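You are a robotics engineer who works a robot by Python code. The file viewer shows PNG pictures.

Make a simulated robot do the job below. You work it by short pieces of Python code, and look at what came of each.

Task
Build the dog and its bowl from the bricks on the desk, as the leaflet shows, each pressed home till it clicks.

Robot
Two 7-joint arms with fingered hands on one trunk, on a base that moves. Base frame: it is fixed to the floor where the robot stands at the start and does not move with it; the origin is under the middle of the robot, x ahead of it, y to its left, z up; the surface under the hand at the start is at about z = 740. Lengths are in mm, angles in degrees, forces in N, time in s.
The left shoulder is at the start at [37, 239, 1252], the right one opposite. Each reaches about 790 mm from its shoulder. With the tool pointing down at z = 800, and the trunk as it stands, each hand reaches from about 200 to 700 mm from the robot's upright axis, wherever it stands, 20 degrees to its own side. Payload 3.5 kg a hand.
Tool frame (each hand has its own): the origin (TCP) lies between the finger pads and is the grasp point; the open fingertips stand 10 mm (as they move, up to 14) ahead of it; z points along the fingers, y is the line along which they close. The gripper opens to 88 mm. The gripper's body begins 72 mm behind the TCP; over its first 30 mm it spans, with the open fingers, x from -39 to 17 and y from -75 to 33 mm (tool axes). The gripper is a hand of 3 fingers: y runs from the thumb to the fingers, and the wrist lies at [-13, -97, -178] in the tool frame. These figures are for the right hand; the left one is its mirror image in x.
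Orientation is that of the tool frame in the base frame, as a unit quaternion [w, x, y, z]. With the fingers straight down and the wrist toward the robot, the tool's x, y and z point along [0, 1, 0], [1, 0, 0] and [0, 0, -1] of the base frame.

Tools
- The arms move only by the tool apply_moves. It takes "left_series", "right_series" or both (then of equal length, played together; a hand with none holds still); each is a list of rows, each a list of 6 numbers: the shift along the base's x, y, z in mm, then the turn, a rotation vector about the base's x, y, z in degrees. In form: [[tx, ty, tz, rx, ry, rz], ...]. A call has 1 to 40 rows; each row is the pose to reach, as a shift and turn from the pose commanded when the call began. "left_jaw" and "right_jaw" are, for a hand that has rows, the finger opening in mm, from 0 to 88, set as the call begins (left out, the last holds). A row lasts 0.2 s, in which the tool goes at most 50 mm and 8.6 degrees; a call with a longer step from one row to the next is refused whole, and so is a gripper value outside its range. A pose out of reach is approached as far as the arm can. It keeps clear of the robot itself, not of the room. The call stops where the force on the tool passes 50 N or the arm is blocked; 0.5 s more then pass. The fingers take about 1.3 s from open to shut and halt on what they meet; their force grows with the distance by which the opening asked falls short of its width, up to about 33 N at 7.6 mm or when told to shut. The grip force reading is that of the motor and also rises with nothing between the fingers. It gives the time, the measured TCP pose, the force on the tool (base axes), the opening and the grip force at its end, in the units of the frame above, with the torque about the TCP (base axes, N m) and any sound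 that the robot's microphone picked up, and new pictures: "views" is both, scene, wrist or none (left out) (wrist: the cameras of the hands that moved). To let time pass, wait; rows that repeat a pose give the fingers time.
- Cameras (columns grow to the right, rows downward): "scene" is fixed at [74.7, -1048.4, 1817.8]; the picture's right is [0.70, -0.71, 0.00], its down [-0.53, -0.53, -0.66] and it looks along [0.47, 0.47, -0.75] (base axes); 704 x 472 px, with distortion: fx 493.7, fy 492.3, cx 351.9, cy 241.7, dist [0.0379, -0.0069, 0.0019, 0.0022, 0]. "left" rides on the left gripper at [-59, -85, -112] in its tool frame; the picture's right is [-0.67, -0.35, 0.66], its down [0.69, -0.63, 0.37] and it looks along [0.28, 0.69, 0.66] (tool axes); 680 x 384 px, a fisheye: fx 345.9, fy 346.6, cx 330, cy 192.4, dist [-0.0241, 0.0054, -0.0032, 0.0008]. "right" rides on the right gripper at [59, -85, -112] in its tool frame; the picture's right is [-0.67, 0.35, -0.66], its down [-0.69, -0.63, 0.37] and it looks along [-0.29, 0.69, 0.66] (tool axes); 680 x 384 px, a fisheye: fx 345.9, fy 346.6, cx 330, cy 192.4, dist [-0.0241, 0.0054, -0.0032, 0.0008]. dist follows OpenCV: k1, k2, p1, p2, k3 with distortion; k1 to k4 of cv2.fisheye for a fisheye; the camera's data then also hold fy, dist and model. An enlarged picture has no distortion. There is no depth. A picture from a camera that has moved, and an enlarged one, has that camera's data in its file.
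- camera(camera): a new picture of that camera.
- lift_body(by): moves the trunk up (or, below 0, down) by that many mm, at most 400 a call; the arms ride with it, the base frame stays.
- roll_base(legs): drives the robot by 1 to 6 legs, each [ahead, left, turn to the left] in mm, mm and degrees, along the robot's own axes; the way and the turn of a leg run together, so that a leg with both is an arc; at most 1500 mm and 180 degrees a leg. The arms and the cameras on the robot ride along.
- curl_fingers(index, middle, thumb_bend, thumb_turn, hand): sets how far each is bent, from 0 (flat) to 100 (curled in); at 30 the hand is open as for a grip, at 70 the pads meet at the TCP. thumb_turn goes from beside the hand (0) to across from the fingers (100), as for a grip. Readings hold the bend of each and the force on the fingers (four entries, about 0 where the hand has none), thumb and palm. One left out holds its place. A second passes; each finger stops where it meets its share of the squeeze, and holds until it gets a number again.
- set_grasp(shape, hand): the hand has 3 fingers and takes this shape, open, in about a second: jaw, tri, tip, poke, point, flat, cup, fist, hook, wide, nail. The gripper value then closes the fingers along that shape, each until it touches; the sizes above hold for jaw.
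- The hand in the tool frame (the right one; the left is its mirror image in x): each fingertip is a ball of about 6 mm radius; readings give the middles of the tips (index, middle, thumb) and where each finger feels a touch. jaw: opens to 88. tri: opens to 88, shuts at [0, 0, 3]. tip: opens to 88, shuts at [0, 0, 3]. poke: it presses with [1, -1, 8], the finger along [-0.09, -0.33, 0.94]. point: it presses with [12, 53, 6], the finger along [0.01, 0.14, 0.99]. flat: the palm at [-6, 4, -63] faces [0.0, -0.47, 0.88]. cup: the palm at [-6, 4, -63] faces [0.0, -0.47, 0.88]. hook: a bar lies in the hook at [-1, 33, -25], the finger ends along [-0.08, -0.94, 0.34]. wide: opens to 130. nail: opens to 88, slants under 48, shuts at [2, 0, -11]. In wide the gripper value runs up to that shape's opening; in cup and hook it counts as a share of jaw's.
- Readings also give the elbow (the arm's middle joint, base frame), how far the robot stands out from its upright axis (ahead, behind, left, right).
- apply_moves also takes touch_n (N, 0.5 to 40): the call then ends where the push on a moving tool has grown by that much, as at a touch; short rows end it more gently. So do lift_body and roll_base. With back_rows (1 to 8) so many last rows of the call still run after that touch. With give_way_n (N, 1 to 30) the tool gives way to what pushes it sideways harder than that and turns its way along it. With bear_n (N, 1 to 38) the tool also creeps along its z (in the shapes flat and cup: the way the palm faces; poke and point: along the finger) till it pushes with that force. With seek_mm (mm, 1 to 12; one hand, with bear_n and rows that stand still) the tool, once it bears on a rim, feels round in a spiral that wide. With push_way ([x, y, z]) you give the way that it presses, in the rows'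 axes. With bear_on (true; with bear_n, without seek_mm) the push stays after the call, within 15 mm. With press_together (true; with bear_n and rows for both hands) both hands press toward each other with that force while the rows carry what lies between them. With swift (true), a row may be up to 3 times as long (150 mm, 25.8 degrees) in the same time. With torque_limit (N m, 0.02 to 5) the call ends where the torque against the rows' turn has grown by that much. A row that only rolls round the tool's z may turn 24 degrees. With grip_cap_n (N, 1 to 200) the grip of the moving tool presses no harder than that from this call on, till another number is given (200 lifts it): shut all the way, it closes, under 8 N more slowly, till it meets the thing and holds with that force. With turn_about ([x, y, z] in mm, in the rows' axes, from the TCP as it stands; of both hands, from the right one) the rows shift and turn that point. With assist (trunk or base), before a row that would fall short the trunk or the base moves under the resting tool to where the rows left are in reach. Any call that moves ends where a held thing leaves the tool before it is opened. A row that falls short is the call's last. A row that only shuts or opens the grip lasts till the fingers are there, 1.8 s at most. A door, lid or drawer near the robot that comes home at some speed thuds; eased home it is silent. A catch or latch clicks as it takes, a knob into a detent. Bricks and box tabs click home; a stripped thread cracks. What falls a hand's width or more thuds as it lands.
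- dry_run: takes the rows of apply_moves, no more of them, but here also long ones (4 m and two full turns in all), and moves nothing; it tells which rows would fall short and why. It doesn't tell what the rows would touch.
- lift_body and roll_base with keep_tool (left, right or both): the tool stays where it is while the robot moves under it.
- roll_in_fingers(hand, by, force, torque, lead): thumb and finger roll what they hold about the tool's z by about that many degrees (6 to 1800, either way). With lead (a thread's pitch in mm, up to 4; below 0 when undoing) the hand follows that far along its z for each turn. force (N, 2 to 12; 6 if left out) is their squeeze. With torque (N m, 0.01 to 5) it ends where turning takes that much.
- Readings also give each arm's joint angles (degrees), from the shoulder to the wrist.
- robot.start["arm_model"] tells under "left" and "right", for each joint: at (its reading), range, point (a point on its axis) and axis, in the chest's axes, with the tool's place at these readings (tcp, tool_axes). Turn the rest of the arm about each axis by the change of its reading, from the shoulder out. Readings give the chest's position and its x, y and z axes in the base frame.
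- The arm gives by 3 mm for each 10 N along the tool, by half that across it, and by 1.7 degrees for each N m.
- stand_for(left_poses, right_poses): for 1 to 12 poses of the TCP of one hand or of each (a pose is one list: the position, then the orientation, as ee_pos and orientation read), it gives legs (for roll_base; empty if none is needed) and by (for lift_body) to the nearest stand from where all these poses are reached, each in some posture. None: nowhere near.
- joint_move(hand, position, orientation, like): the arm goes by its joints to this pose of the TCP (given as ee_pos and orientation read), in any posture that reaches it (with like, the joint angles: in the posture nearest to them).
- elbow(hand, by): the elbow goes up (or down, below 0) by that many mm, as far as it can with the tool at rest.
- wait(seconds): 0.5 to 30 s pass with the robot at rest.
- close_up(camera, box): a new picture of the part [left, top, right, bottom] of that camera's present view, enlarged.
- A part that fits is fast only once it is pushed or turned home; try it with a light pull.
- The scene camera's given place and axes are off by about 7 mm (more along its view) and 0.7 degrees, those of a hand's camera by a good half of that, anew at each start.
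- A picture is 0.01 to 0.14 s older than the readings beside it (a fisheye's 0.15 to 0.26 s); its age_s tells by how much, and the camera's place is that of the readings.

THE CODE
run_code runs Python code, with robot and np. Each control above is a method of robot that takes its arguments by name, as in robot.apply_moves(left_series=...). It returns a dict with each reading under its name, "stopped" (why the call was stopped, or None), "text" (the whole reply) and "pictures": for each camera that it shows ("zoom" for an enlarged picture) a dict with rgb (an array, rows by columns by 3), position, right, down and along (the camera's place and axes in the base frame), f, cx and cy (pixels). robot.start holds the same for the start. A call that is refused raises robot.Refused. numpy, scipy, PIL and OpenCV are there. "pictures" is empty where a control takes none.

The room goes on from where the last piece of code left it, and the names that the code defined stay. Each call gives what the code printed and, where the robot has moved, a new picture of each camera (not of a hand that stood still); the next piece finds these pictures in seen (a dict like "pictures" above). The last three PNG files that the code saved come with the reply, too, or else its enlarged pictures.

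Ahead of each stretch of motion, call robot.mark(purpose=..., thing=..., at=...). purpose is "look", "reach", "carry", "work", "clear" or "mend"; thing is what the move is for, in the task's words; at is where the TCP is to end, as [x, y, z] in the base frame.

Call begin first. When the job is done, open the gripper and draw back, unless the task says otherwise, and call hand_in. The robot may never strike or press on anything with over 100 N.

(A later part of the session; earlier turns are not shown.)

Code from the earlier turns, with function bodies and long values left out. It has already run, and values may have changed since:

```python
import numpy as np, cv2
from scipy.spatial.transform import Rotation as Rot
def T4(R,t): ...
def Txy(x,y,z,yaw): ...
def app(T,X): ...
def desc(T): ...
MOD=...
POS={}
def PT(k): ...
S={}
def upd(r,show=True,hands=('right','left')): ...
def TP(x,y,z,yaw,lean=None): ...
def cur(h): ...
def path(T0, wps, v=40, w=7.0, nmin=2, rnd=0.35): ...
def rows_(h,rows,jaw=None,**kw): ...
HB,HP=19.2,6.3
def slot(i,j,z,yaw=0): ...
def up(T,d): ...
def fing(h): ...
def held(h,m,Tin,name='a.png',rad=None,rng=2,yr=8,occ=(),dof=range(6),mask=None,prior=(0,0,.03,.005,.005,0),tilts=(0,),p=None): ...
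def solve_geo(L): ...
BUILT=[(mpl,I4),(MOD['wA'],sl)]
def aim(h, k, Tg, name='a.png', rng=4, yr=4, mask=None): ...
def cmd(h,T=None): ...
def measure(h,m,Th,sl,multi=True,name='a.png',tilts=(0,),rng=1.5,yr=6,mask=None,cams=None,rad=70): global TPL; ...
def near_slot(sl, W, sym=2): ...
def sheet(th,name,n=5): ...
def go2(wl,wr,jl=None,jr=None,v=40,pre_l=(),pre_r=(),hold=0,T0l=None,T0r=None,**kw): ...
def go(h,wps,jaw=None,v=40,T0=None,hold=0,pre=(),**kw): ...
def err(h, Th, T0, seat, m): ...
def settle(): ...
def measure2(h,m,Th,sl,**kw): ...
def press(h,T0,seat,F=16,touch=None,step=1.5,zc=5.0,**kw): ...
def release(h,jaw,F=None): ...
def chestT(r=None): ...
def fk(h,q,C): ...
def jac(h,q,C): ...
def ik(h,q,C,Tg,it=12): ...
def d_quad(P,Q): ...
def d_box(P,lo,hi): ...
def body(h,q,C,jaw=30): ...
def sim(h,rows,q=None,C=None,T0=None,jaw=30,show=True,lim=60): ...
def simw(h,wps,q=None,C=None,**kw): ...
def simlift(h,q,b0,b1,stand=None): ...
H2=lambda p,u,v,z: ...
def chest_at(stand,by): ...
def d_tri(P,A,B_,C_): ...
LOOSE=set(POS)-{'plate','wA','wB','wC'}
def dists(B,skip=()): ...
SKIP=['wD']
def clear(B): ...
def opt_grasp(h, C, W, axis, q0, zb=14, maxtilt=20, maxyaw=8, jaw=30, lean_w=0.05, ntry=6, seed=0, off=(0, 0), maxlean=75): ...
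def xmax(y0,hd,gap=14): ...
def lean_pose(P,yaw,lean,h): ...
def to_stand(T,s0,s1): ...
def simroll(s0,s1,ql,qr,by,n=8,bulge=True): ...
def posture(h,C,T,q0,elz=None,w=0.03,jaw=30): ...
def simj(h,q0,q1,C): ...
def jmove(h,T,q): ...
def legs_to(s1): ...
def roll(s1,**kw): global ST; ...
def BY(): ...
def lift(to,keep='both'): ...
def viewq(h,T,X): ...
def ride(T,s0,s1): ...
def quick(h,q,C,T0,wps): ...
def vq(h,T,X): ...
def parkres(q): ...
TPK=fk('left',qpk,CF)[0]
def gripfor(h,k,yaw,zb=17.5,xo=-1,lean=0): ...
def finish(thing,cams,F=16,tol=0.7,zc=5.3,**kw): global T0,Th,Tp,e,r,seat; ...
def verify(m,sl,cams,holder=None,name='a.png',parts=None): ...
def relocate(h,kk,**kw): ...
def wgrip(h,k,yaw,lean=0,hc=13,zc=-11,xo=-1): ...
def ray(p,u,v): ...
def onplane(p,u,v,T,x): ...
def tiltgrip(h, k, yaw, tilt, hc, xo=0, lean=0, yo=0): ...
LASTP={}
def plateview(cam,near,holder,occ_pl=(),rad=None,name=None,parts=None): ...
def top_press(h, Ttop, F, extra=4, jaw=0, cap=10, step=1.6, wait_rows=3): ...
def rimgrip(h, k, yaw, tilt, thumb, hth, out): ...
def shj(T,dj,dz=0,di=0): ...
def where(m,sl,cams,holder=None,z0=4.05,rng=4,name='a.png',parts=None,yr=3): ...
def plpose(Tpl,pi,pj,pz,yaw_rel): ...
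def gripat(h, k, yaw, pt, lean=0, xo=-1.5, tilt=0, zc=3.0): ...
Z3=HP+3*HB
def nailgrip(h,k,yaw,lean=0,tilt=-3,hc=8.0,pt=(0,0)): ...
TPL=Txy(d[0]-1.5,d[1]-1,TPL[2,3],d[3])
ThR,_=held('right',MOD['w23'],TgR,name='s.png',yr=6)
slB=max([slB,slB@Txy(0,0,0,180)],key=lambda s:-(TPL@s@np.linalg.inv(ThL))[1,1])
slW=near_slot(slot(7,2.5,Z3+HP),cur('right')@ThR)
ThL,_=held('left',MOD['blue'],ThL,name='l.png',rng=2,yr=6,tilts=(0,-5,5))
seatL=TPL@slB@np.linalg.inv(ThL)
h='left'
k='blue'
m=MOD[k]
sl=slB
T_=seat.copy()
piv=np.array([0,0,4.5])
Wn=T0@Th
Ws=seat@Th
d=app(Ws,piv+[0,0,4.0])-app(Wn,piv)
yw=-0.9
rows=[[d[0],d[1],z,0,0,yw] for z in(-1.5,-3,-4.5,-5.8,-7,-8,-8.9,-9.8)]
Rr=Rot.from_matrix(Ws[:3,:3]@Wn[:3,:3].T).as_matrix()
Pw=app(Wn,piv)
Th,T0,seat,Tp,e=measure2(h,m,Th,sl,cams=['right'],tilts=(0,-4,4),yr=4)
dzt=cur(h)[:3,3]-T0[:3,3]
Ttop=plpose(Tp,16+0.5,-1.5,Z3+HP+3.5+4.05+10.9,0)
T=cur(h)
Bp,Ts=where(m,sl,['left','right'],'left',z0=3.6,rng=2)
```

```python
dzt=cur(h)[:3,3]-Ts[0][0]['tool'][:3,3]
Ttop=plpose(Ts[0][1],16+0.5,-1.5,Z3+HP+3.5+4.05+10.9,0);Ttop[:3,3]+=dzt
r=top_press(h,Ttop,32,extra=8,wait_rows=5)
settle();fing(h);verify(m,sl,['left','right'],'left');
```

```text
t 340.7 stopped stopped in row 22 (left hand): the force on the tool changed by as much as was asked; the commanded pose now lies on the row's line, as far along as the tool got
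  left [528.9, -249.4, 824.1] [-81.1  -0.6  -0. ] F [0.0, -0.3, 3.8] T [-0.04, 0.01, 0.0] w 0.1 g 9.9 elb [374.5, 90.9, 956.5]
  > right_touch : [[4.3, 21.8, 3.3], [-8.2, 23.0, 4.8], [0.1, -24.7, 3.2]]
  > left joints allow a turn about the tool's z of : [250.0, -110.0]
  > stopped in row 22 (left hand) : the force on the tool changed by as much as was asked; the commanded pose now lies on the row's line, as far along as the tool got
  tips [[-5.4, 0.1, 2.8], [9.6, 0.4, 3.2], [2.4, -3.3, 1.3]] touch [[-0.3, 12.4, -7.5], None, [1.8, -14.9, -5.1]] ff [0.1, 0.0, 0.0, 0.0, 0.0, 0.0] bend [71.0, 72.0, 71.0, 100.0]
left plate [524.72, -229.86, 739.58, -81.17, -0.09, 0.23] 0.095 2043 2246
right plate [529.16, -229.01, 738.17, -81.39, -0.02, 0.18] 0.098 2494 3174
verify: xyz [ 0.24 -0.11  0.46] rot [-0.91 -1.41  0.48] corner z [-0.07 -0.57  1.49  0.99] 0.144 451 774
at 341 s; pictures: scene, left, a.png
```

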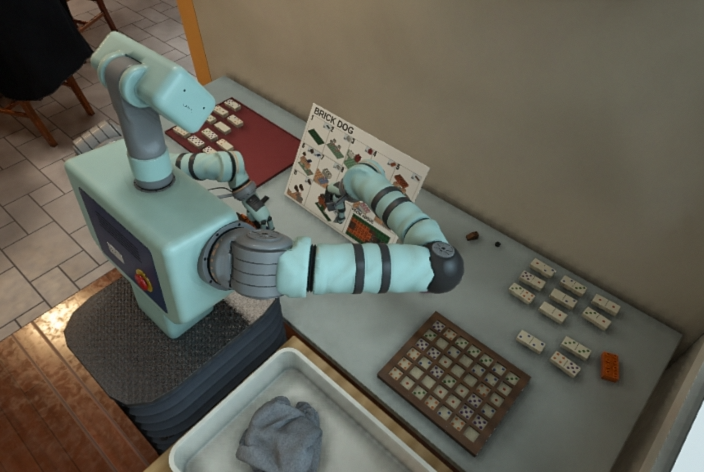

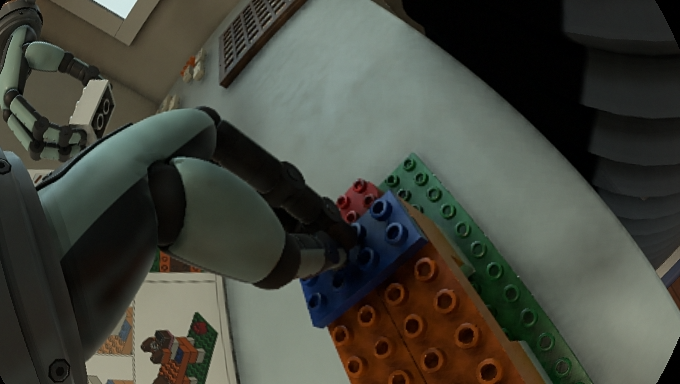

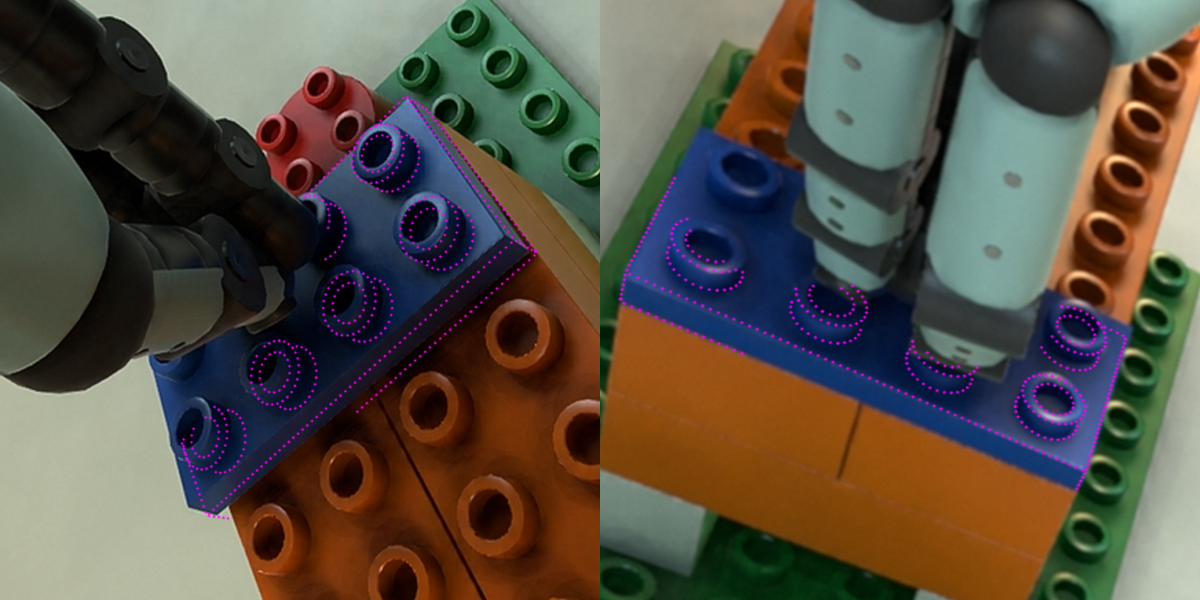

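```python
Bp,Ts=where(m,sl,['left','right'],'left',z0=1.3,rng=1.5)
Tq,tl=Ts[0][1],Ts[0][0]['tool']
print('tips in plate',app(np.linalg.inv(Tq)@tl,np.array(S[h+'_fingertips'])).round(1))
```

```text
left plate [524.71, -229.92, 739.61, -81.19, -0.12, 0.22] 0.101 2261 2497
right plate [529.22, -229.11, 738.26, -81.39, -0.07, 0.19] 0.117 2783 3501
where: plate-frame offset [-0.07  0.02  1.91] rot [ 0.17  5.9  -0.07] corner z [3.62 0.39 3.43 0.2 ] 0.117 659 751
tips in plate [[18.8 -6.8 82.9]
 [19.   8.2 82.5]
 [15.3  1.  84.4]]
at 341 s; pictures: a.png
```

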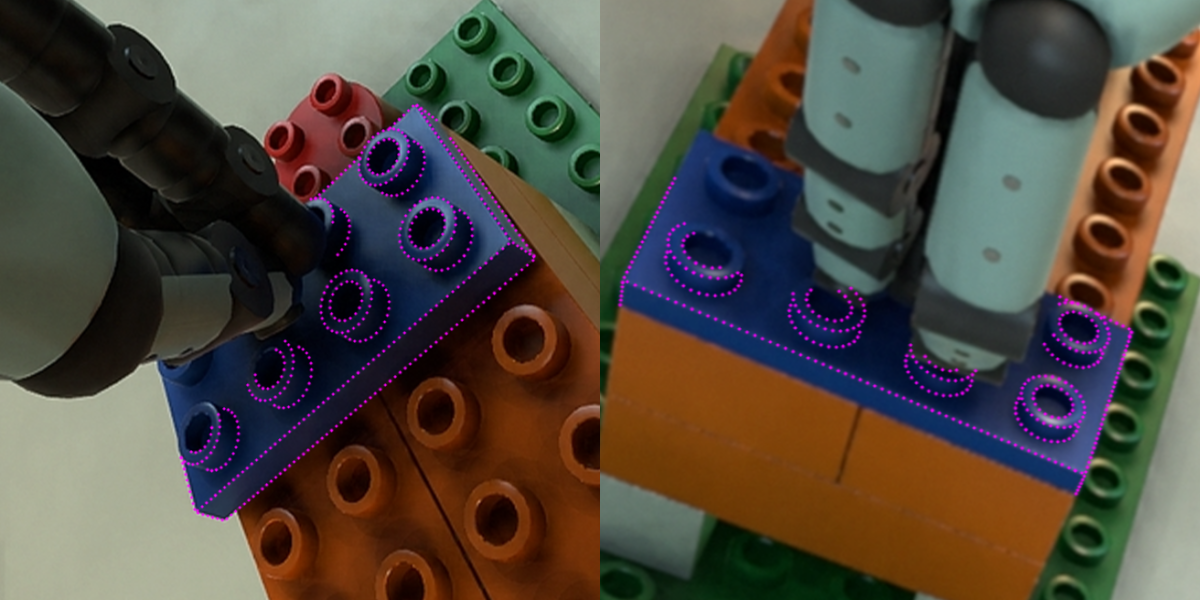

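```python
robot.mark(purpose='work',thing='press home: rear edge of blue 2x4 plate',at=[527,-236,824])
d=-TPL[:3,0]*12.5-TPL[:3,1]*0.7
rows=[[0,0,5],[d[0]*.5,d[1]*.5,7],[d[0],d[1],6.5]]+[[d[0],d[1],4.5-1.6*i] for i in range(16)]
r=rows_(h,rows,touch_n=32)
settle();fing(h);Bp,Ts=where(m,sl,['left','right'],'left',z0=0.3,rng=1)
```

```text
t 345.2 stopped stopped in row 17 (left hand): the force on the tool changed by as much as was asked; the commanded pose now lies on the row's line, as far along as the tool got
  left [525.1, -237.9, 822.4] [-81.1  -0.6  -0. ] F [0.3, -0.7, 2.6] T [0.02, -0.04, 0.01] w 0.1 g 9.4 elb [366.1, 104.0, 962.4]
  > right_touch : [[4.9, 22.2, 2.9], [-8.5, 22.3, 3.1], [0.6, -25.4, 3.4]]
  > left joints allow a turn about the tool's z of : [250.0, -110.0]
  > stopped in row 17 (left hand) : the force on the tool changed by as much as was asked; the commanded pose now lies on the row's line, as far along as the tool got
  tips [[-5.8, 0.3, 2.1], [9.0, 1.1, 3.7], [1.0, -3.0, 1.2]] touch [[-0.3, 12.4, -7.5], None, [1.8, -14.9, -5.1]] ff [0.1, 0.0, 0.1, 0.0, 0.0, 0.1] bend [71.0, 72.0, 72.0, 100.0]
left plate [526.38, -229.11, 739.39, -81.17, 0.45, 0.31] 0.097 2320 2551
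right plate [528.99, -228.91, 738.27, -81.4, -0.03, 0.2] 0.11 2773 3380
where: plate-frame offset [ 0.   -0.04  0.64] rot [-0.11 -1.73 -0.  ] corner z [0.1  1.05 0.22 1.17] 0.141 677 773
at 346 s; pictures: scene, left, a.png
```

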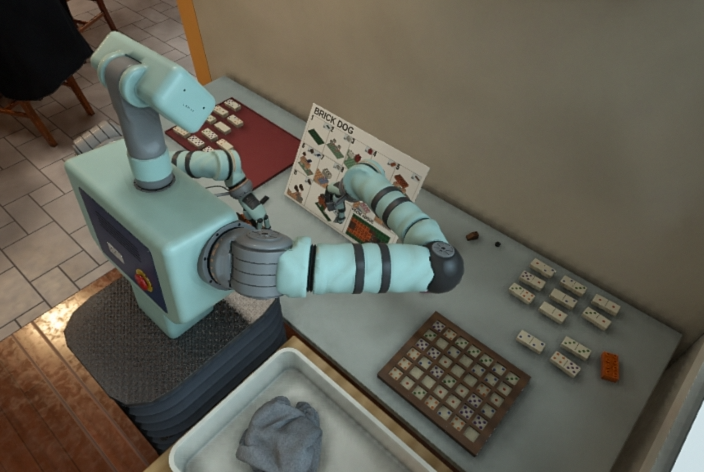

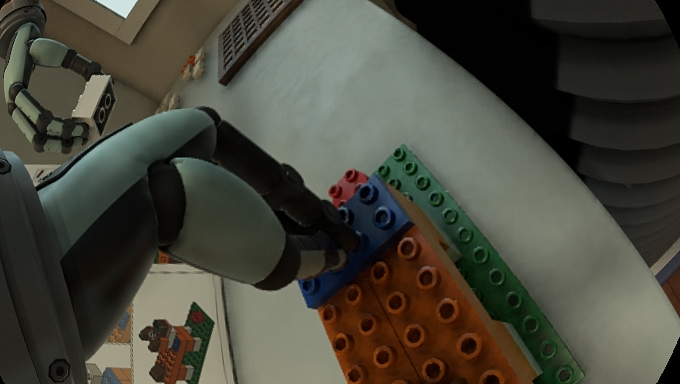

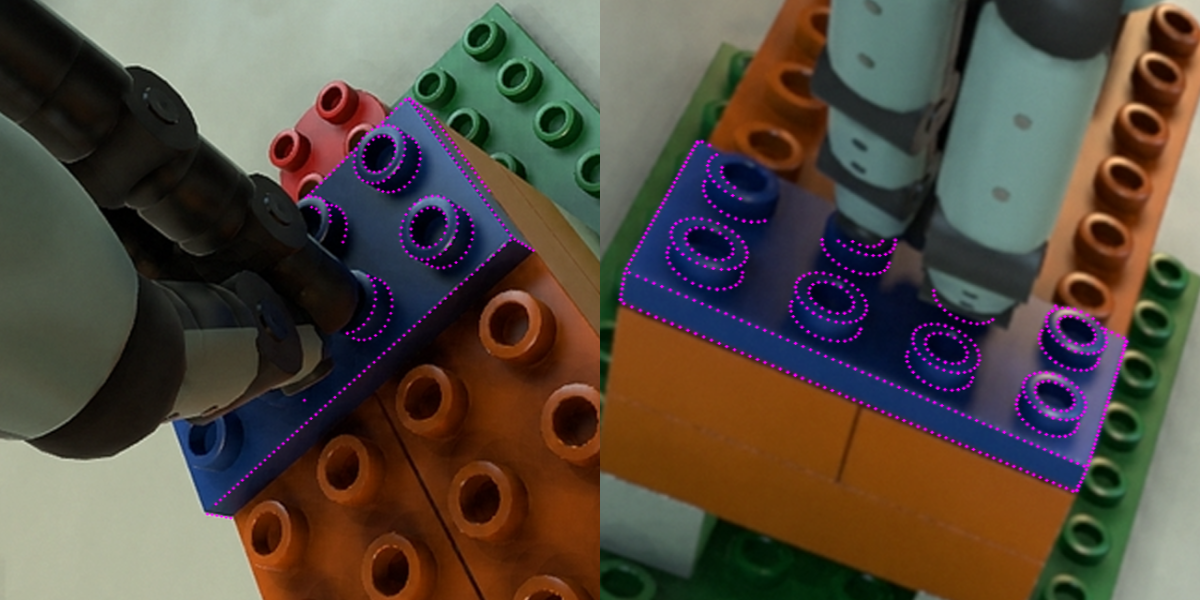

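```python
Tq,tl=Ts[0][1],Ts[0][0]['tool']
tp=app(np.linalg.inv(Tq)@tl,np.array(S[h+'_fingertips']));print('tips in plate',tp.round(1))
d=TPL[:3,0]*(14.5-tp[:2,0].mean())-TPL[:3,1]*tp[:2,1].mean()
robot.mark(purpose='work',thing='press home: middle of blue 2x4 plate',at=[527,-245,822])
rows=[[0,0,3.5],[d[0]*.5,d[1]*.5,5],[d[0],d[1],4]]+[[d[0],d[1],2-1.6*i] for i in range(16)]
r=rows_(h,rows,touch_n=36)
settle();fing(h);Bp,Ts=where(m,sl,['left','right'],'left',z0=0.2,rng=1)
```

```text
tips in plate [[ 6.9 -8.2 82.8]
 [ 7.6  6.6 81.1]
 [ 3.5 -1.4 83.6]]
t 349.6 stopped stopped in row 17 (left hand): the force on the tool changed by as much as was asked; the commanded pose now lies on the row's line, as far along as the tool got
  left [527.6, -243.8, 822.2] [-81.3  -0.1   0.4] F [0.1, -0.5, 4.9] T [-0.02, -0.04, 0.04] w 0.1 g 4.7 elb [371.3, 91.7, 960.3]
  > right_touch : [[4.9, 22.2, 2.4], [-9.0, 21.7, 2.6], [0.3, -24.9, 3.2]]
  > left joints allow a turn about the tool's z of : [250.0, -110.0]
  > heard : click
  > stopped in row 17 (left hand) : the force on the tool changed by as much as was asked; the commanded pose now lies on the row's line, as far along as the tool got
  tips [[-4.7, -0.9, 2.1], [8.6, -0.2, 2.3], [2.2, -3.3, 2.4]] touch [[-0.3, 12.4, -7.5], None, [1.8, -14.9, -5.1]] ff [0.0, 0.1, 0.0, 0.0, 0.0, 0.0] bend [71.0, 72.0, 70.0, 100.0]
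left plate [527.29, -228.44, 739.73, -81.06, -0.26, 0.26] 0.098 2292 2520
right plate [530.56, -227.21, 738.21, -81.2, -0.03, 0.2] 0.113 2740 3475
where: plate-frame offset [-0.18 -0.05  0.29] rot [-0.54 -0.19 -0.12] corner z [-0.06  0.05  0.53  0.64] 0.12 553 625
at 350 s; pictures: scene, left, a.png
```

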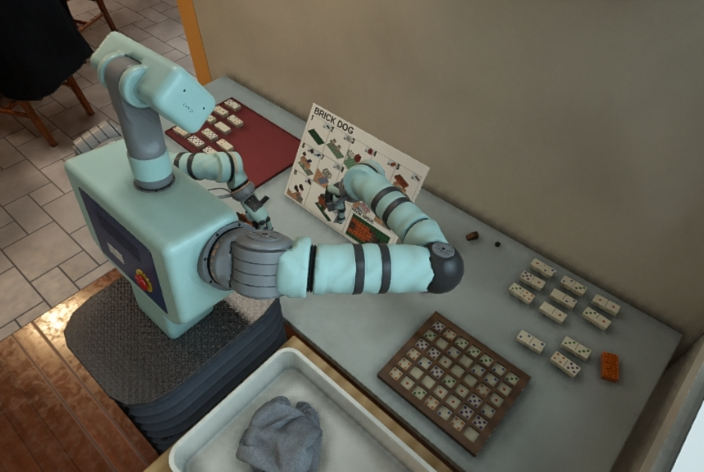

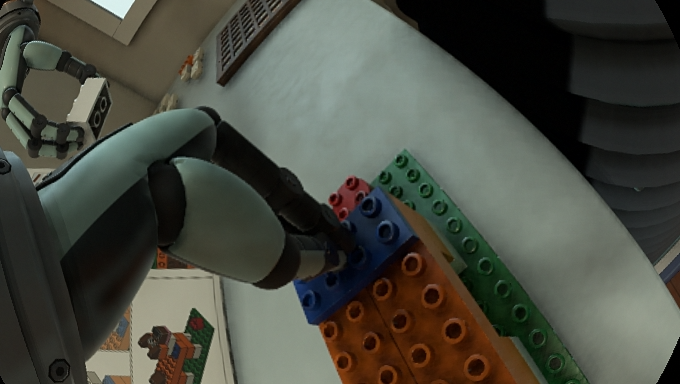

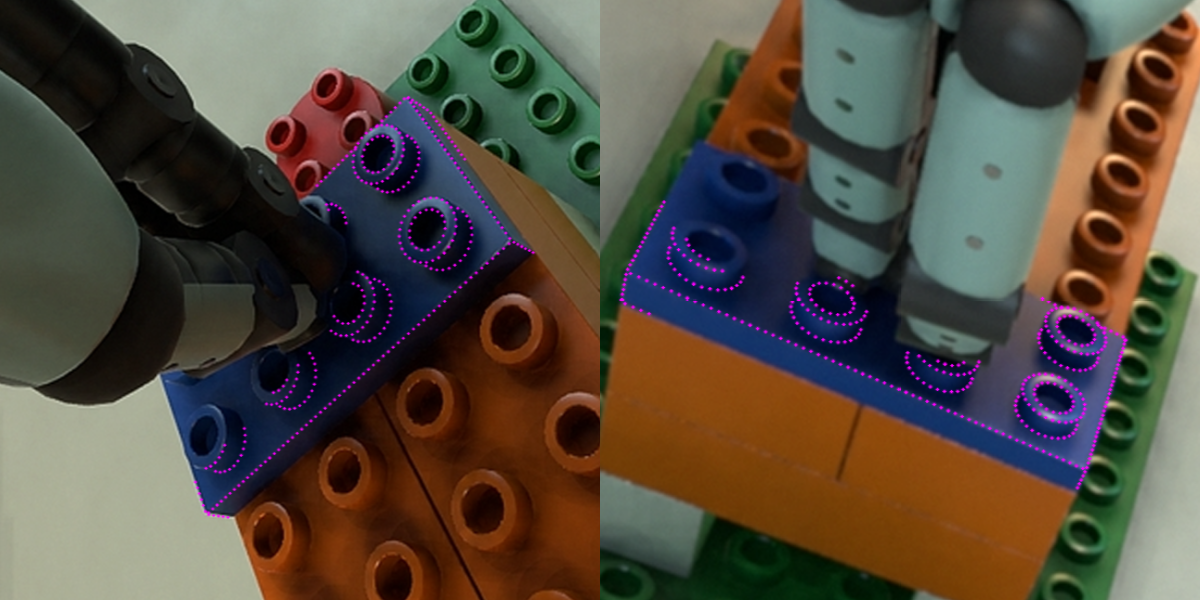

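```python
BUILT.append((m,sl));LOOSE.discard('blue')
d=desc(LASTP['right']);TPL=Txy(d[0]-1.5,d[1]-0.5,TPL[2,3],d[3]);print(desc(TPL))
h='right';k='w23';m=MOD[k];SKIP[:]=['w23']
Th,_=held(h,m,ThR,name=None,yr=6);sl=slW;seat=TPL@sl@np.linalg.inv(Th)
TVL=up(TPK,35);PX=app(TPL,np.array([[24,0,90],[48,0,130],[8,-32,130],[8,32,130]]));print(vq('left',TVL,PX).round().tolist())
robot.mark(purpose='clear',thing='blue 2x4 plate',at=[float(v) for v in TVL[:3,3]])
rows_('left',[[0,0,8],[0,0,20]])
wl=[up(cur('left'),35),TVL];wr=[up(seat,50),up(seat,7.5)]
simw('left',wl,lim=40);simw('right',wr,jaw=44,lim=40)
robot.mark(purpose='carry',thing='white 2x3 brick (neck)',at=[float(v) for v in seat[:3,3]])
go2(wl,wr,jl=30,pre_r=[[0,0,0]]*3)
Th,T0,seat,Tp,e=measure2(h,m,Th,sl,cams=['left'])
```

```text
[529.06, -227.71, 739.95, -81.2, 0.0, 0.0]
held: world [646.56, -409.64, 919.69, -107.03, -2.28, -33.56] tool [3.91, -1.09, 14.31, -90.61, 2.35, 151.31] 0.05 331 380 0.0517
[[579.0, 70.0, 305.0], [607.0, 23.0, 299.0], [636.0, 82.0, 280.0], [566.0, 32.0, 260.0]]
t 350.9 stopped None
  left [527.4, -243.3, 839.8] [-81.2  -0.3   0.3] F [0.2, 1.2, 0.7] T [0.0, -0.01, 0.02] w 0.1 g 9.5 elb [380.5, 97.9, 966.8]
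  > right_touch : [[5.1, 22.6, 3.0], [-8.7, 22.2, 3.2], [-0.1, -24.6, 2.6]]
  > left joints allow a turn about the tool's z of : [260.0, -90.0]
left ikerr 0.1 elbow [ 365.  176. 1102.] wrist [ 624.   58. 1058.] q [ 28.  77. -32. 109. 121. -85.  41.] {'build': (23, 'finger')}
right ikerr 0.1 elbow [ 564. -638.  993.] wrist [ 473. -366.  990.] q [ 58.  26. -86. 125.  33. -72.  33.] {'build': (7, 'finger')}
t 354.5 stopped None
  left [592.6, -25.4, 875.9] [-24.5  30.3 -27.2] F [-0.6, 0.0, -0.1] T [0.01, 0.01, -0.02] w 29.2 g 0.0 elb [363.3, 176.9, 1100.1]
  right [529.3, -251.3, 833.6] [ 99.2  -2.2 -28.5] F [-0.5, 0.0, -0.9] T [-0.01, -0.02, 0.02] w 40.6 g 11.9 elb [563.5, -638.5, 992.9]
  > right_touch : [[5.5, 22.1, 2.9], [-8.8, 22.1, 3.0], [-0.2, -25.1, 3.6]]
  > left joints allow a turn about the tool's z of : [60.0, -130.0]
  > right joints allow a turn about the tool's z of : [90.0, -130.0]
plate [529.58, -226.25, 738.69, -81.15, -0.08, -0.01] 0.118 3856 4375 age 0.182
held: world [534.83, -251.6, 817.98, -81.64, -0.23, 0.31] tool [4.12, -1.55, 14.11, -90.42, 2.55, 151.69] 0.044 361 383 0.0565
 single brick - seat: xyz [ 1.56 -1.74  9.05] rot [-0.1  -0.35 -0.49]
left plate [527.55, -227.68, 739.26, -81.17, -0.02, 0.24] 0.117 2746 2953
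 multi 0.062 brick - seat: xyz [ 1.41 -1.9   9.1 ] rot [-0.18 -0.06 -0.53]
 miss,zmin,zmax [2.5, 9.05, 9.16] F [-0.9, 0.0, 0.0]
at 355 s; pictures: scene, right, left, a.png
```

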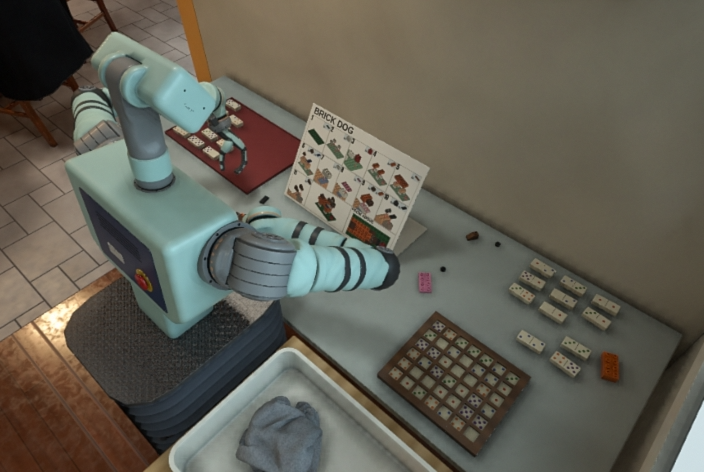

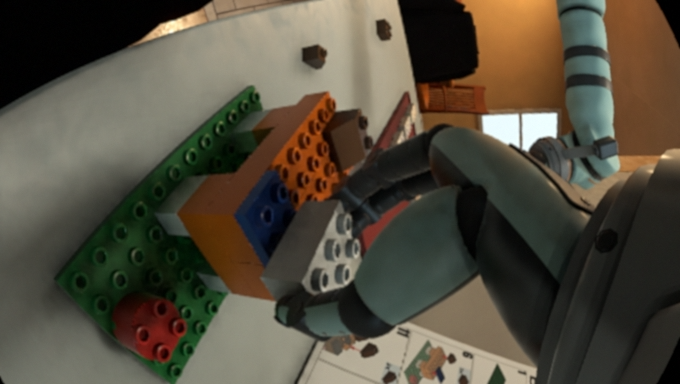

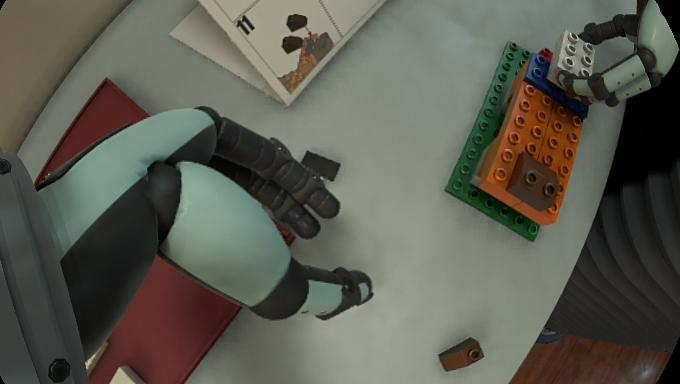

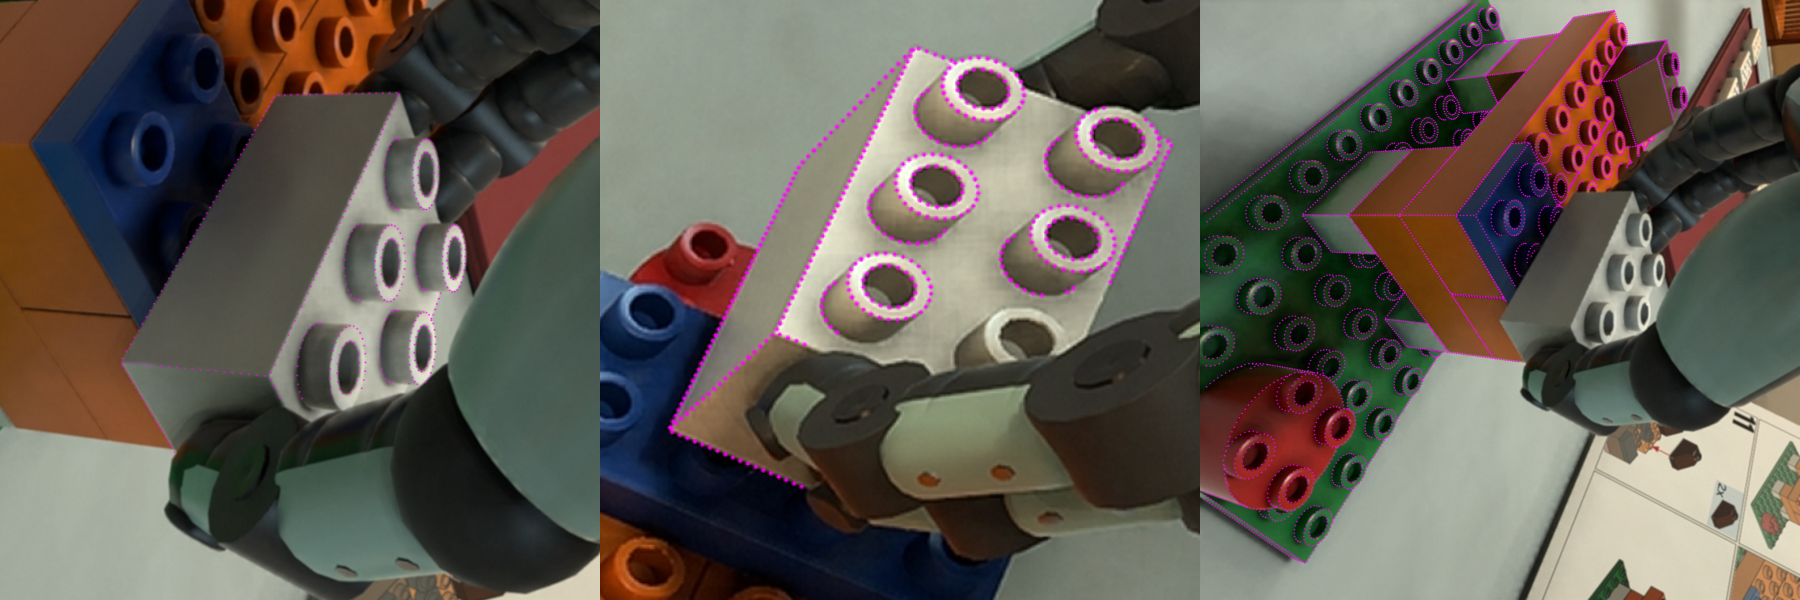

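```python
r={}
rows_(h,path(T0,[up(seat,5.4)],10),jaw=0,grip_cap_n=15)
Th,T0,seat,Tp,e=measure2(h,m,Th,sl,cams=['left'])
if e[0]<1.2:
    robot.mark(purpose='work',thing='press home: white 2x3 brick',at=[float(v) for v in seat[:3,3]])
    r=press(h,T0,seat,20);settle()
    Bp,Ts=where(m,sl,['right','left'],'right',z0=0.5,rng=1.5)
```

```text
t 355.8 stopped None
  right [528.0, -249.1, 830.3] [ 99.7  -2.2 -28.6] F [-0.2, 0.3, -0.3] T [0.02, 0.01, 0.04] w 40.2 g 14.7 elb [560.4, -635.9, 989.3]
  > right_touch : [[5.3, 22.5, 3.5], [-9.3, 22.1, 3.2], [0.0, -24.8, 3.0]]
  > right joints allow a turn about the tool's z of : [90.0, -130.0]
plate [530.43, -225.89, 739.26, -81.22, -0.05, 0.05] 0.112 3642 4150 age 0.199
held: world [534.04, -248.21, 815.35, -82.07, 0.83, 0.92] tool [4.07, -1.43, 14.18, -89.42, 2.56, 152.36] 0.048 359 387 0.0554
 single brick - seat: xyz [0.01 1.35 5.87] rot [ 1.   -0.73 -0.86]
left plate [527.44, -227.79, 739.25, -81.18, -0.01, 0.25] 0.124 2707 2897
 multi 0.064 brick - seat: xyz [-0.09  1.27  5.87] rot [ 0.96 -0.42 -0.87]
 miss,zmin,zmax [1.42, 5.55, 6.19] F [0.3, 0.9, 0.4]
at 356 s; pictures: scene, right, a.png
```

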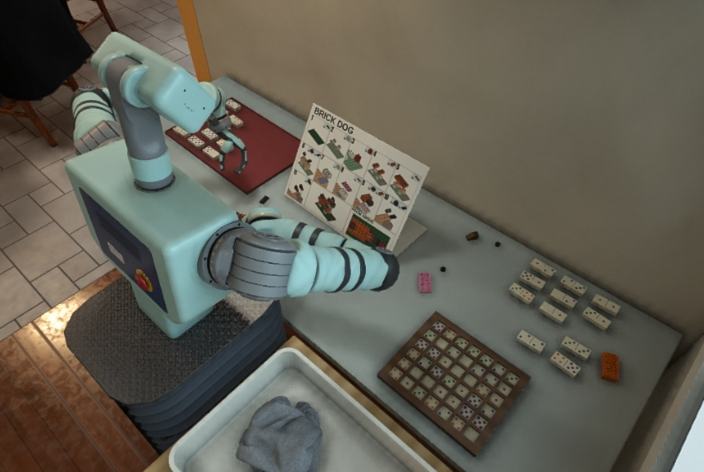

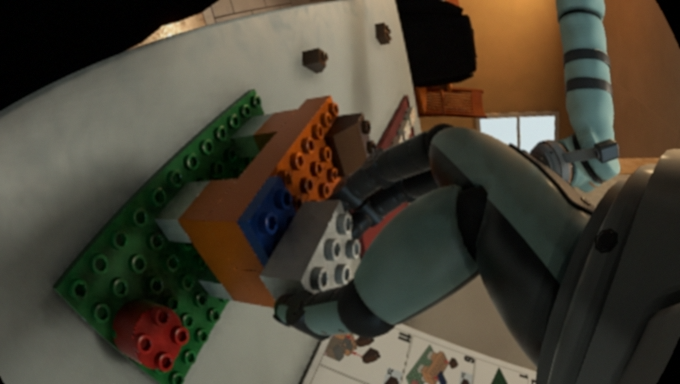

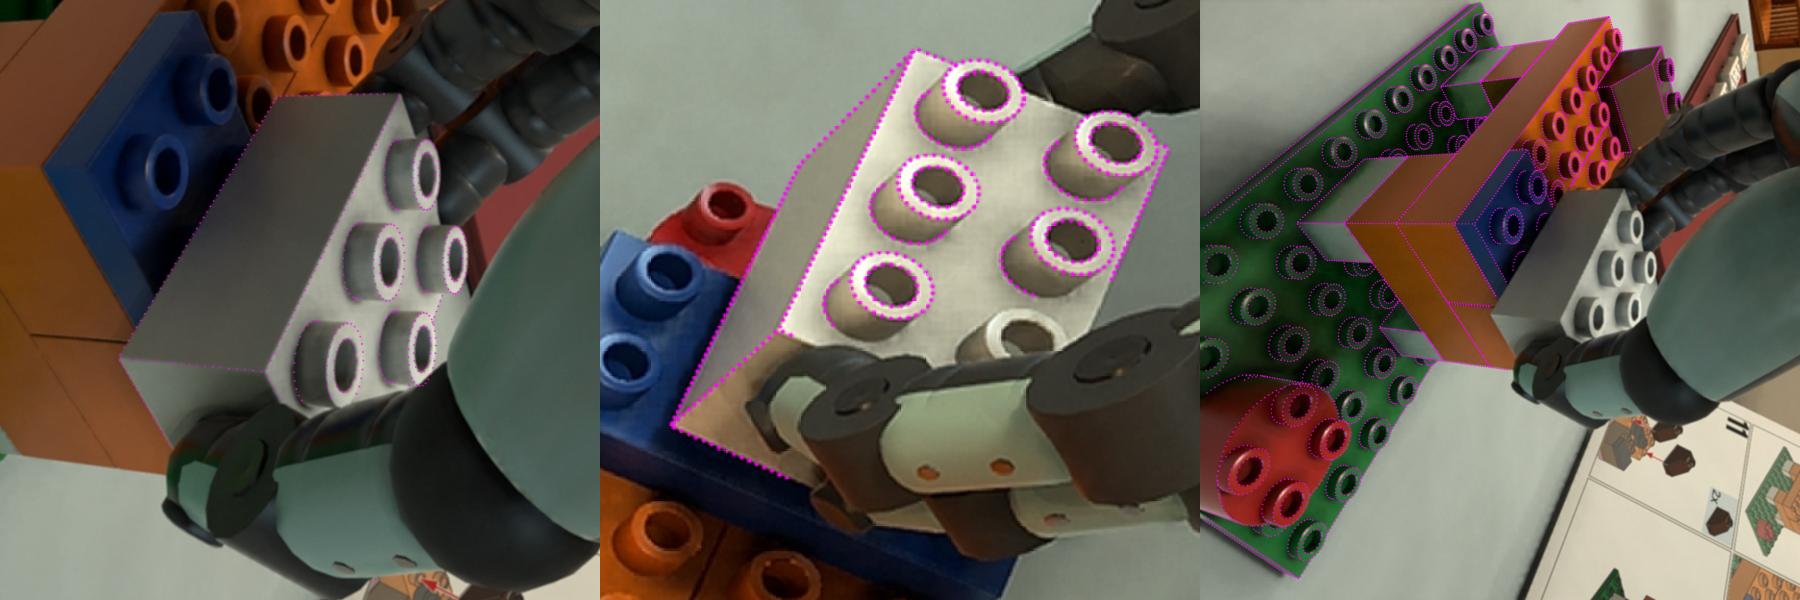

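```python
go(h,up(seat,4.9),T0=T0,v=10)
Th,T0,seat,Tp,e=measure2(h,m,Th,sl,cams=['left'])
if e[0]<1.2:
    robot.mark(purpose='work',thing='press home: white 2x3 brick',at=[float(v) for v in seat[:3,3]])
    r=press(h,T0,seat,20);settle()
    Bp,Ts=where(m,sl,['right','left'],'right',z0=0.5,rng=1.5)
```

```text
t 357.0 stopped None
  right [528.9, -248.9, 829.5] [100.7  -1.7 -28. ] F [-0.3, -0.1, 0.4] T [0.0, 0.0, -0.03] w 40.1 g 15.0 elb [566.4, -638.5, 996.3]
  > right_touch : [[4.9, 22.2, 2.8], [-9.5, 22.4, 3.7], [-0.3, -24.3, 2.7]]
  > right joints allow a turn about the tool's z of : [90.0, -130.0]
plate [529.75, -226.41, 739.11, -81.2, -0.08, -0.03] 0.112 3554 4046 age 0.183
held: world [534.04, -250.12, 814.36, -80.34, -0.68, 0.45] tool [3.65, -1.54, 14.15, -90.21, 2.62, 152.46] 0.05 366 385 0.0561
 single brick - seat: xyz [ 0.6  -0.09  5.02] rot [-0.52 -0.57  0.86]
left plate [527.58, -227.63, 739.25, -81.16, -0.01, 0.25] 0.12 2757 2912
 multi 0.058 brick - seat: xyz [ 0.48 -0.13  5.01] rot [-0.54 -0.25  0.9 ]
 miss,zmin,zmax [0.77, 4.83, 5.19] F [-0.4, 0.6, -0.5]
t 360.1 stopped None
  right [527.5, -249.9, 820.7] [ 99.7  -2.5 -28.2] F [0.8, -1.0, 15.6] T [-0.01, -0.03, -0.16] w 40.2 g 14.8 elb [559.9, -636.7, 986.3]
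  > right_touch : [[4.8, 21.9, 2.9], [-8.6, 22.3, 3.2], [-2.6, -25.6, 2.0]]
  > right joints allow a turn about the tool's z of : [90.0, -130.0]
  > heard : click
right plate [529.79, -225.91, 740.64, -80.98, -0.01, 0.06] 0.133 3611 4171
left plate [527.86, -227.74, 739.27, -81.07, 0.02, 0.25] 0.135 3244 3496
where: plate-frame offset [0.03 0.13 0.1 ] rot [0.01 0.18 0.24] corner z [0.18 0.18 0.03 0.03] 0.097 707 743
at 361 s; pictures: scene, right, a.png
```

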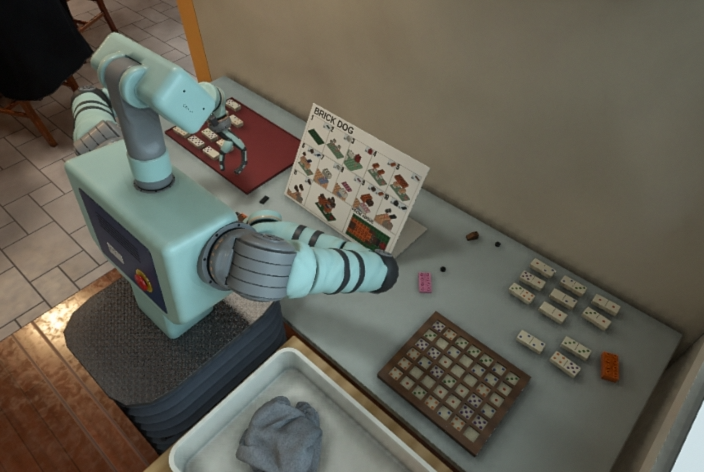

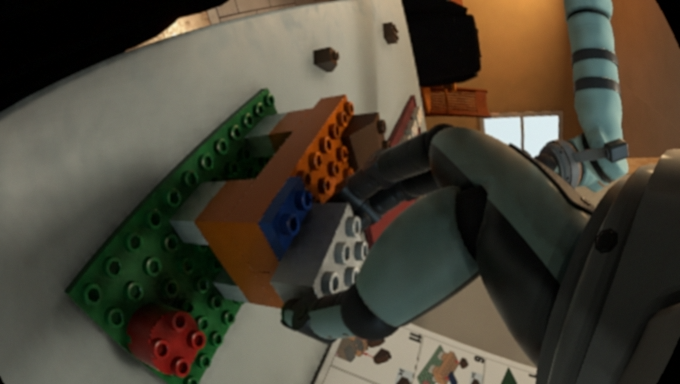

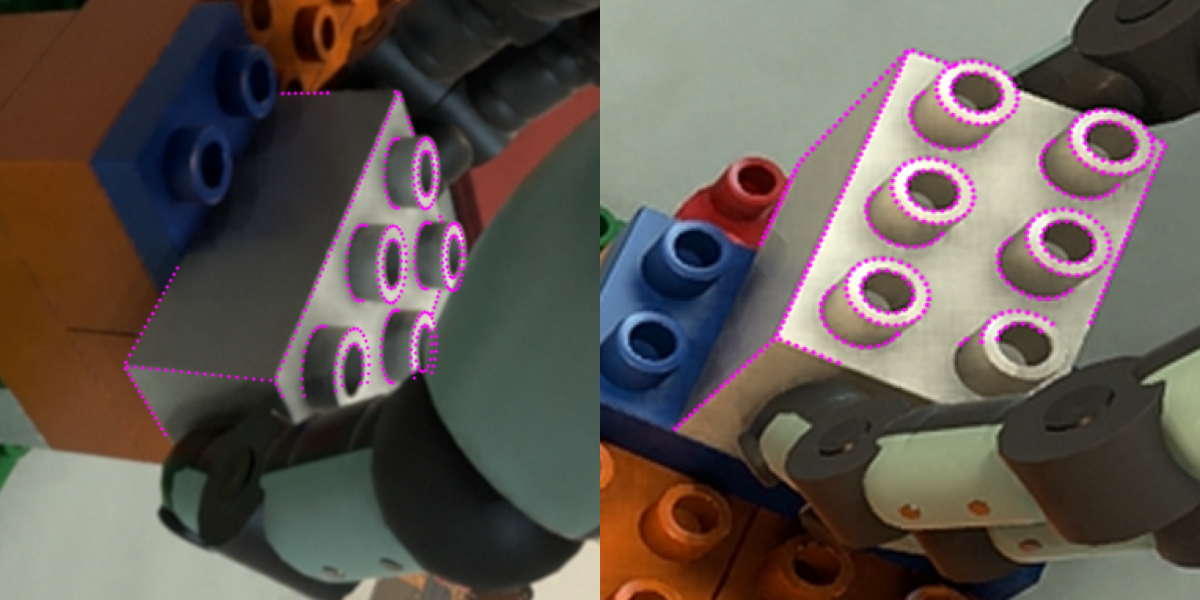

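```python
BUILT.append((m,sl));LOOSE.discard('w23')
k='pink';m=MOD[k];SKIP[:]=['pink'];Z4=Z3+HP+HB
def nailgrip(h,k,yaw,lean=0,tilt=-2,hc=8.0,pt=(0,0),xo=0.0):
    Tt=tiltgrip(h,k,yaw,tilt,0,lean=lean)[1];W=PT(k)
    Tt[:3,3]=app(W,[pt[0],pt[1],hc])-Tt[:3,:3]@np.array([xo,-0.8,-11.2])
    return np.linalg.inv(Tt)@W,Tt
Tg,Tt=nailgrip(h,k,POS[k][2]-90);T=cur(h)
wp=[up(T,40),TP(620,-420,850,50),TP(720,-590,810,-25),up(Tt,32)]
q,_,_=simw(h,wp+[Tt],jaw=42,lim=40)
sl=near_slot(slot(7.5,2.5,Z4),Txy(0,0,0,57)@PT(k));seat=TPL@sl@np.linalg.inv(Tg);print(desc(seat))
simw(h,[up(Tt,50),TP(640,-450,850,-15),up(seat,35),seat],q,lim=40);
```

```text
right ikerr 0.2 elbow [ 487. -758.  980.] wrist [ 689. -566.  910.] q [  37.   46.  -51.   92.   46. -103.  134.] {'leaflet': (20, 'camera'), 'e1': (33, 'finger'), 'build': (-4, 'finger')}
[535.82, -257.85, 825.74, 98.8, 0.0, 178.0]
right ikerr 0.1 elbow [ 518. -555.  938.] wrist [ 436. -286. 1000.] q [  49.    7.  -79.  116.   59. -143.  145.] {'leaflet': (23, 'camera'), 'e1': (35, 'finger'), 'build': (-3, 'finger')}
at 361 s; pictures: none, as the robot has not moved
```

```python
def chain(h,wps):
    T0_=cmd(h);rows=[];prev=np.zeros(3)
    for W in wps:
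        rv=Rot.from_matrix(W[:3,:3]@T0_[:3,:3].T).as_rotvec(degrees=True);n_=np.linalg.norm(rv)
        if n_>1e-6: rv=min([rv,rv*(n_-360)/n_],key=lambda c:np.linalg.norm(c-prev))
        prev=rv;rows.append([float(v) for v in np.r_[W[:3,3]-T0_[:3,3],rv]])
    t=robot.dry_run(**{h+'_series':rows})['text'];print(t.split('\n')[0]);return 'every row is in reach' in t
ok=chain(h,wp+[Tt,up(Tt,50),TP(640,-450,850,-15),up(seat,35),seat])
if ok:
    robot.mark(purpose='clear',thing='white 2x3 brick',at=[float(v) for v in up(T,40)[:3,3]])
    release(h,58)
    robot.mark(purpose='reach',thing='pink 2x4 plate',at=[float(v) for v in Tt[:3,3]])
    go(h,[up(cur(h),40),TP(620,-420,850,50),TP(720,-590,810,-25),up(Tt,42)])
    upd(robot.set_grasp(shape='nail',hand=h),False);settle()
    T0,Tt=aim(h,k,Tg,rng=6,yr=6)
```

```text
every row is in reach
t 361.7 stopped None
  right [528.3, -249.0, 822.7] [ 99.9  -2.3 -27.9] F [-0.5, -0.9, -0.4] T [0.01, -0.01, -0.01] w 55.4 g 0.0 elb [560.4, -637.4, 988.5]
  > right joints allow a turn about the tool's z of : [90.0, -130.0]
t 367.1 stopped None
  right [767.0, -636.1, 777.3] [-47.7  -1.9   0. ] F [-0.2, 0.3, 0.4] T [0.0, -0.03, 0.03] w 56.2 g 0.0 elb [486.4, -770.6, 994.4]
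  > right joints allow a turn about the tool's z of : [90.0, -80.0]
pink [767.54, -633.87, 741.47, 42.43, 0.0, 0.0] d [ 1.17 -0.46  2.75] 0.081 566 634
at 369 s; pictures: scene, right, a.png
```

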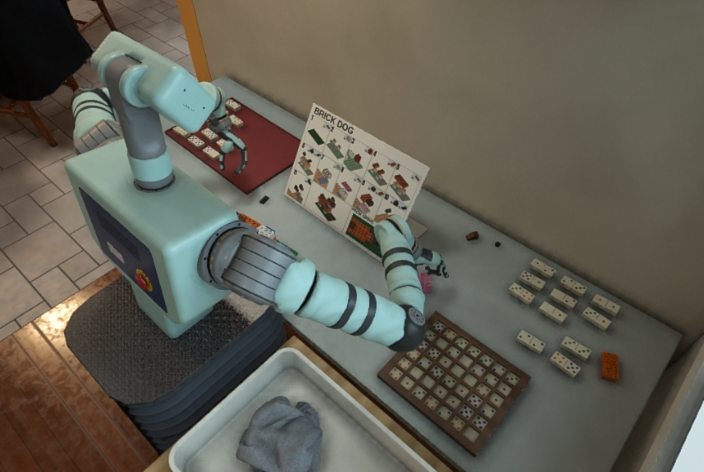

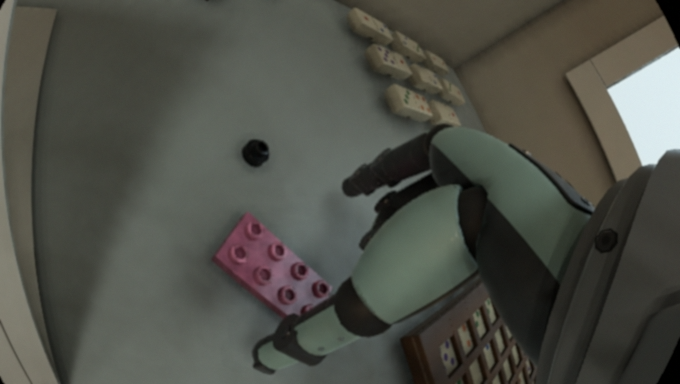

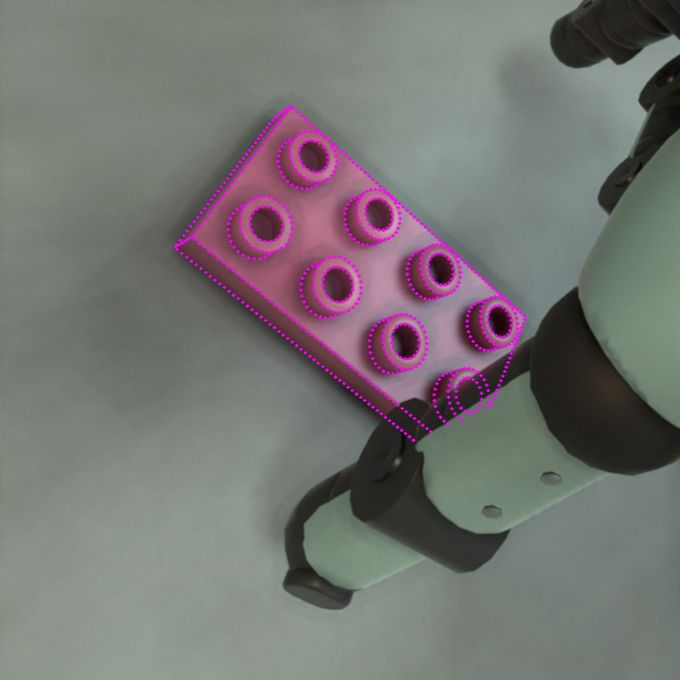

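```python
relocate(h,'e1',rng=6,yr=0,dof=(0,1,2))
def nailpick(h,Tt,T0,jaw,cap=6,lift=9):
    go(h,[up(Tt,3.5)],T0=T0,jaw=jaw,v=11,pre=[[0,0,-2],[0,0,-6]])
    rows_(h,[[0,0,-z] for z in(1.2,2.4,3.6,4.8,6,7)],touch_n=2.5)
    rows_(h,[[0,0,0],[0,0,0]],jaw=0,grip_cap_n=cap,bear_n=3);fing(h)
    rows_(h,[[0,0,4],[0,0,lift+1]]);settle();fing(h)
nailpick(h,Tt,T0,42)
Th,_=held(h,m,Tg,rng=4,yr=8,tilts=(0,-6,6))
print('tips in piece',app(np.linalg.inv(Th),np.array(S[h+'_fingertips'])).round(1))
```

```text
right e1 [839.03, -641.53, 739.3, 23.48, 0.0, 0.0] d [-0.44 -4.21  0.58] 0.067 107 118
t 373.1 stopped None
  right [766.6, -635.4, 740.0] [-48.1  -1.9  -0.2] F [-0.1, -0.5, -1.3] T [0.01, -0.01, 0.02] w 42.0 g 0.0 elb [488.0, -759.2, 986.8]
  > right joints allow a turn about the tool's z of : [80.0, -80.0]
t 374.8 stopped stopped in row 6 (right hand): the force on the tool changed by as much as was asked; the commanded pose now lies on the row's line, as far along as the tool got
  right [767.8, -633.4, 736.9] [-48.1  -1.9  -0.2] F [0.6, -0.5, 1.5] T [-0.02, 0.01, -0.01] w 41.7 g 0.0 elb [485.8, -760.0, 984.2]
  > right_touch : [None, None, [-3.3, -24.1, -4.1]]
  > right joints allow a turn about the tool's z of : [80.0, -80.0]
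  > stopped in row 6 (right hand) : the force on the tool changed by as much as was asked; the commanded pose now lies on the row's line, as far along as the tool got
t 376.4 stopped None
  right [766.2, -634.6, 736.6] [-48.1  -1.8  -0.1] F [-0.9, 1.0, 4.2] T [0.02, 0.03, 0.0] w 26.6 g 6.1 elb [486.5, -759.5, 985.0]
  > left_mean force : [0.42, 0.14, 0.08]
  > right_mean force : [-0.7, 1.17, 3.18]
  > right_touch : [[0.0, 15.0, -8.9], None, [-0.4, -16.7, -7.8]]
  > right joints allow a turn about the tool's z of : [80.0, -80.0]
  tips [[1.7, 17.8, -10.3], [-7.4, -3.4, -45.1], [1.2, -21.9, -11.2]] touch [[0.0, 15.0, -8.9], None, [-0.4, -16.7, -7.8]] ff [7.1, 0.1, 0.0, 0.0, 8.8, 0.1] bend [70.0, 98.0, 50.0, 100.0]
t 377.1 stopped None
  right [768.1, -635.3, 743.9] [-48.1  -1.9  -0.2] F [0.1, -1.1, 0.3] T [0.03, -0.01, -0.01] w 26.1 g 5.9 elb [485.9, -762.1, 983.6]
  > right_touch : [[-1.1, 15.4, -6.0], None, [-0.8, -17.3, -7.1]]
  > right joints allow a turn about the tool's z of : [80.0, -80.0]
  tips [[1.7, 17.8, -10.3], [-6.5, -1.6, -48.6], [1.2, -21.9, -11.2]] touch [[-0.9, 14.5, -5.5], None, [-1.1, -17.4, -7.0]] ff [6.4, 0.1, 0.0, 0.1, 6.3, 0.0] bend [70.0, 100.0, 50.0, 100.0]
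held: world [768.37, -634.74, 746.01, 41.83, 7.46, 2.19] tool [-1.21, -0.79, -1.9, -0.16, -7.4, -175.9] 0.055 363 445 0.0486
tips in piece [[  1.8 -17.9  10. ]
 [-11.3   4.1  45.5]
 [  1.3  21.7   8. ]]
at 378 s; pictures: scene, right, a.png
```

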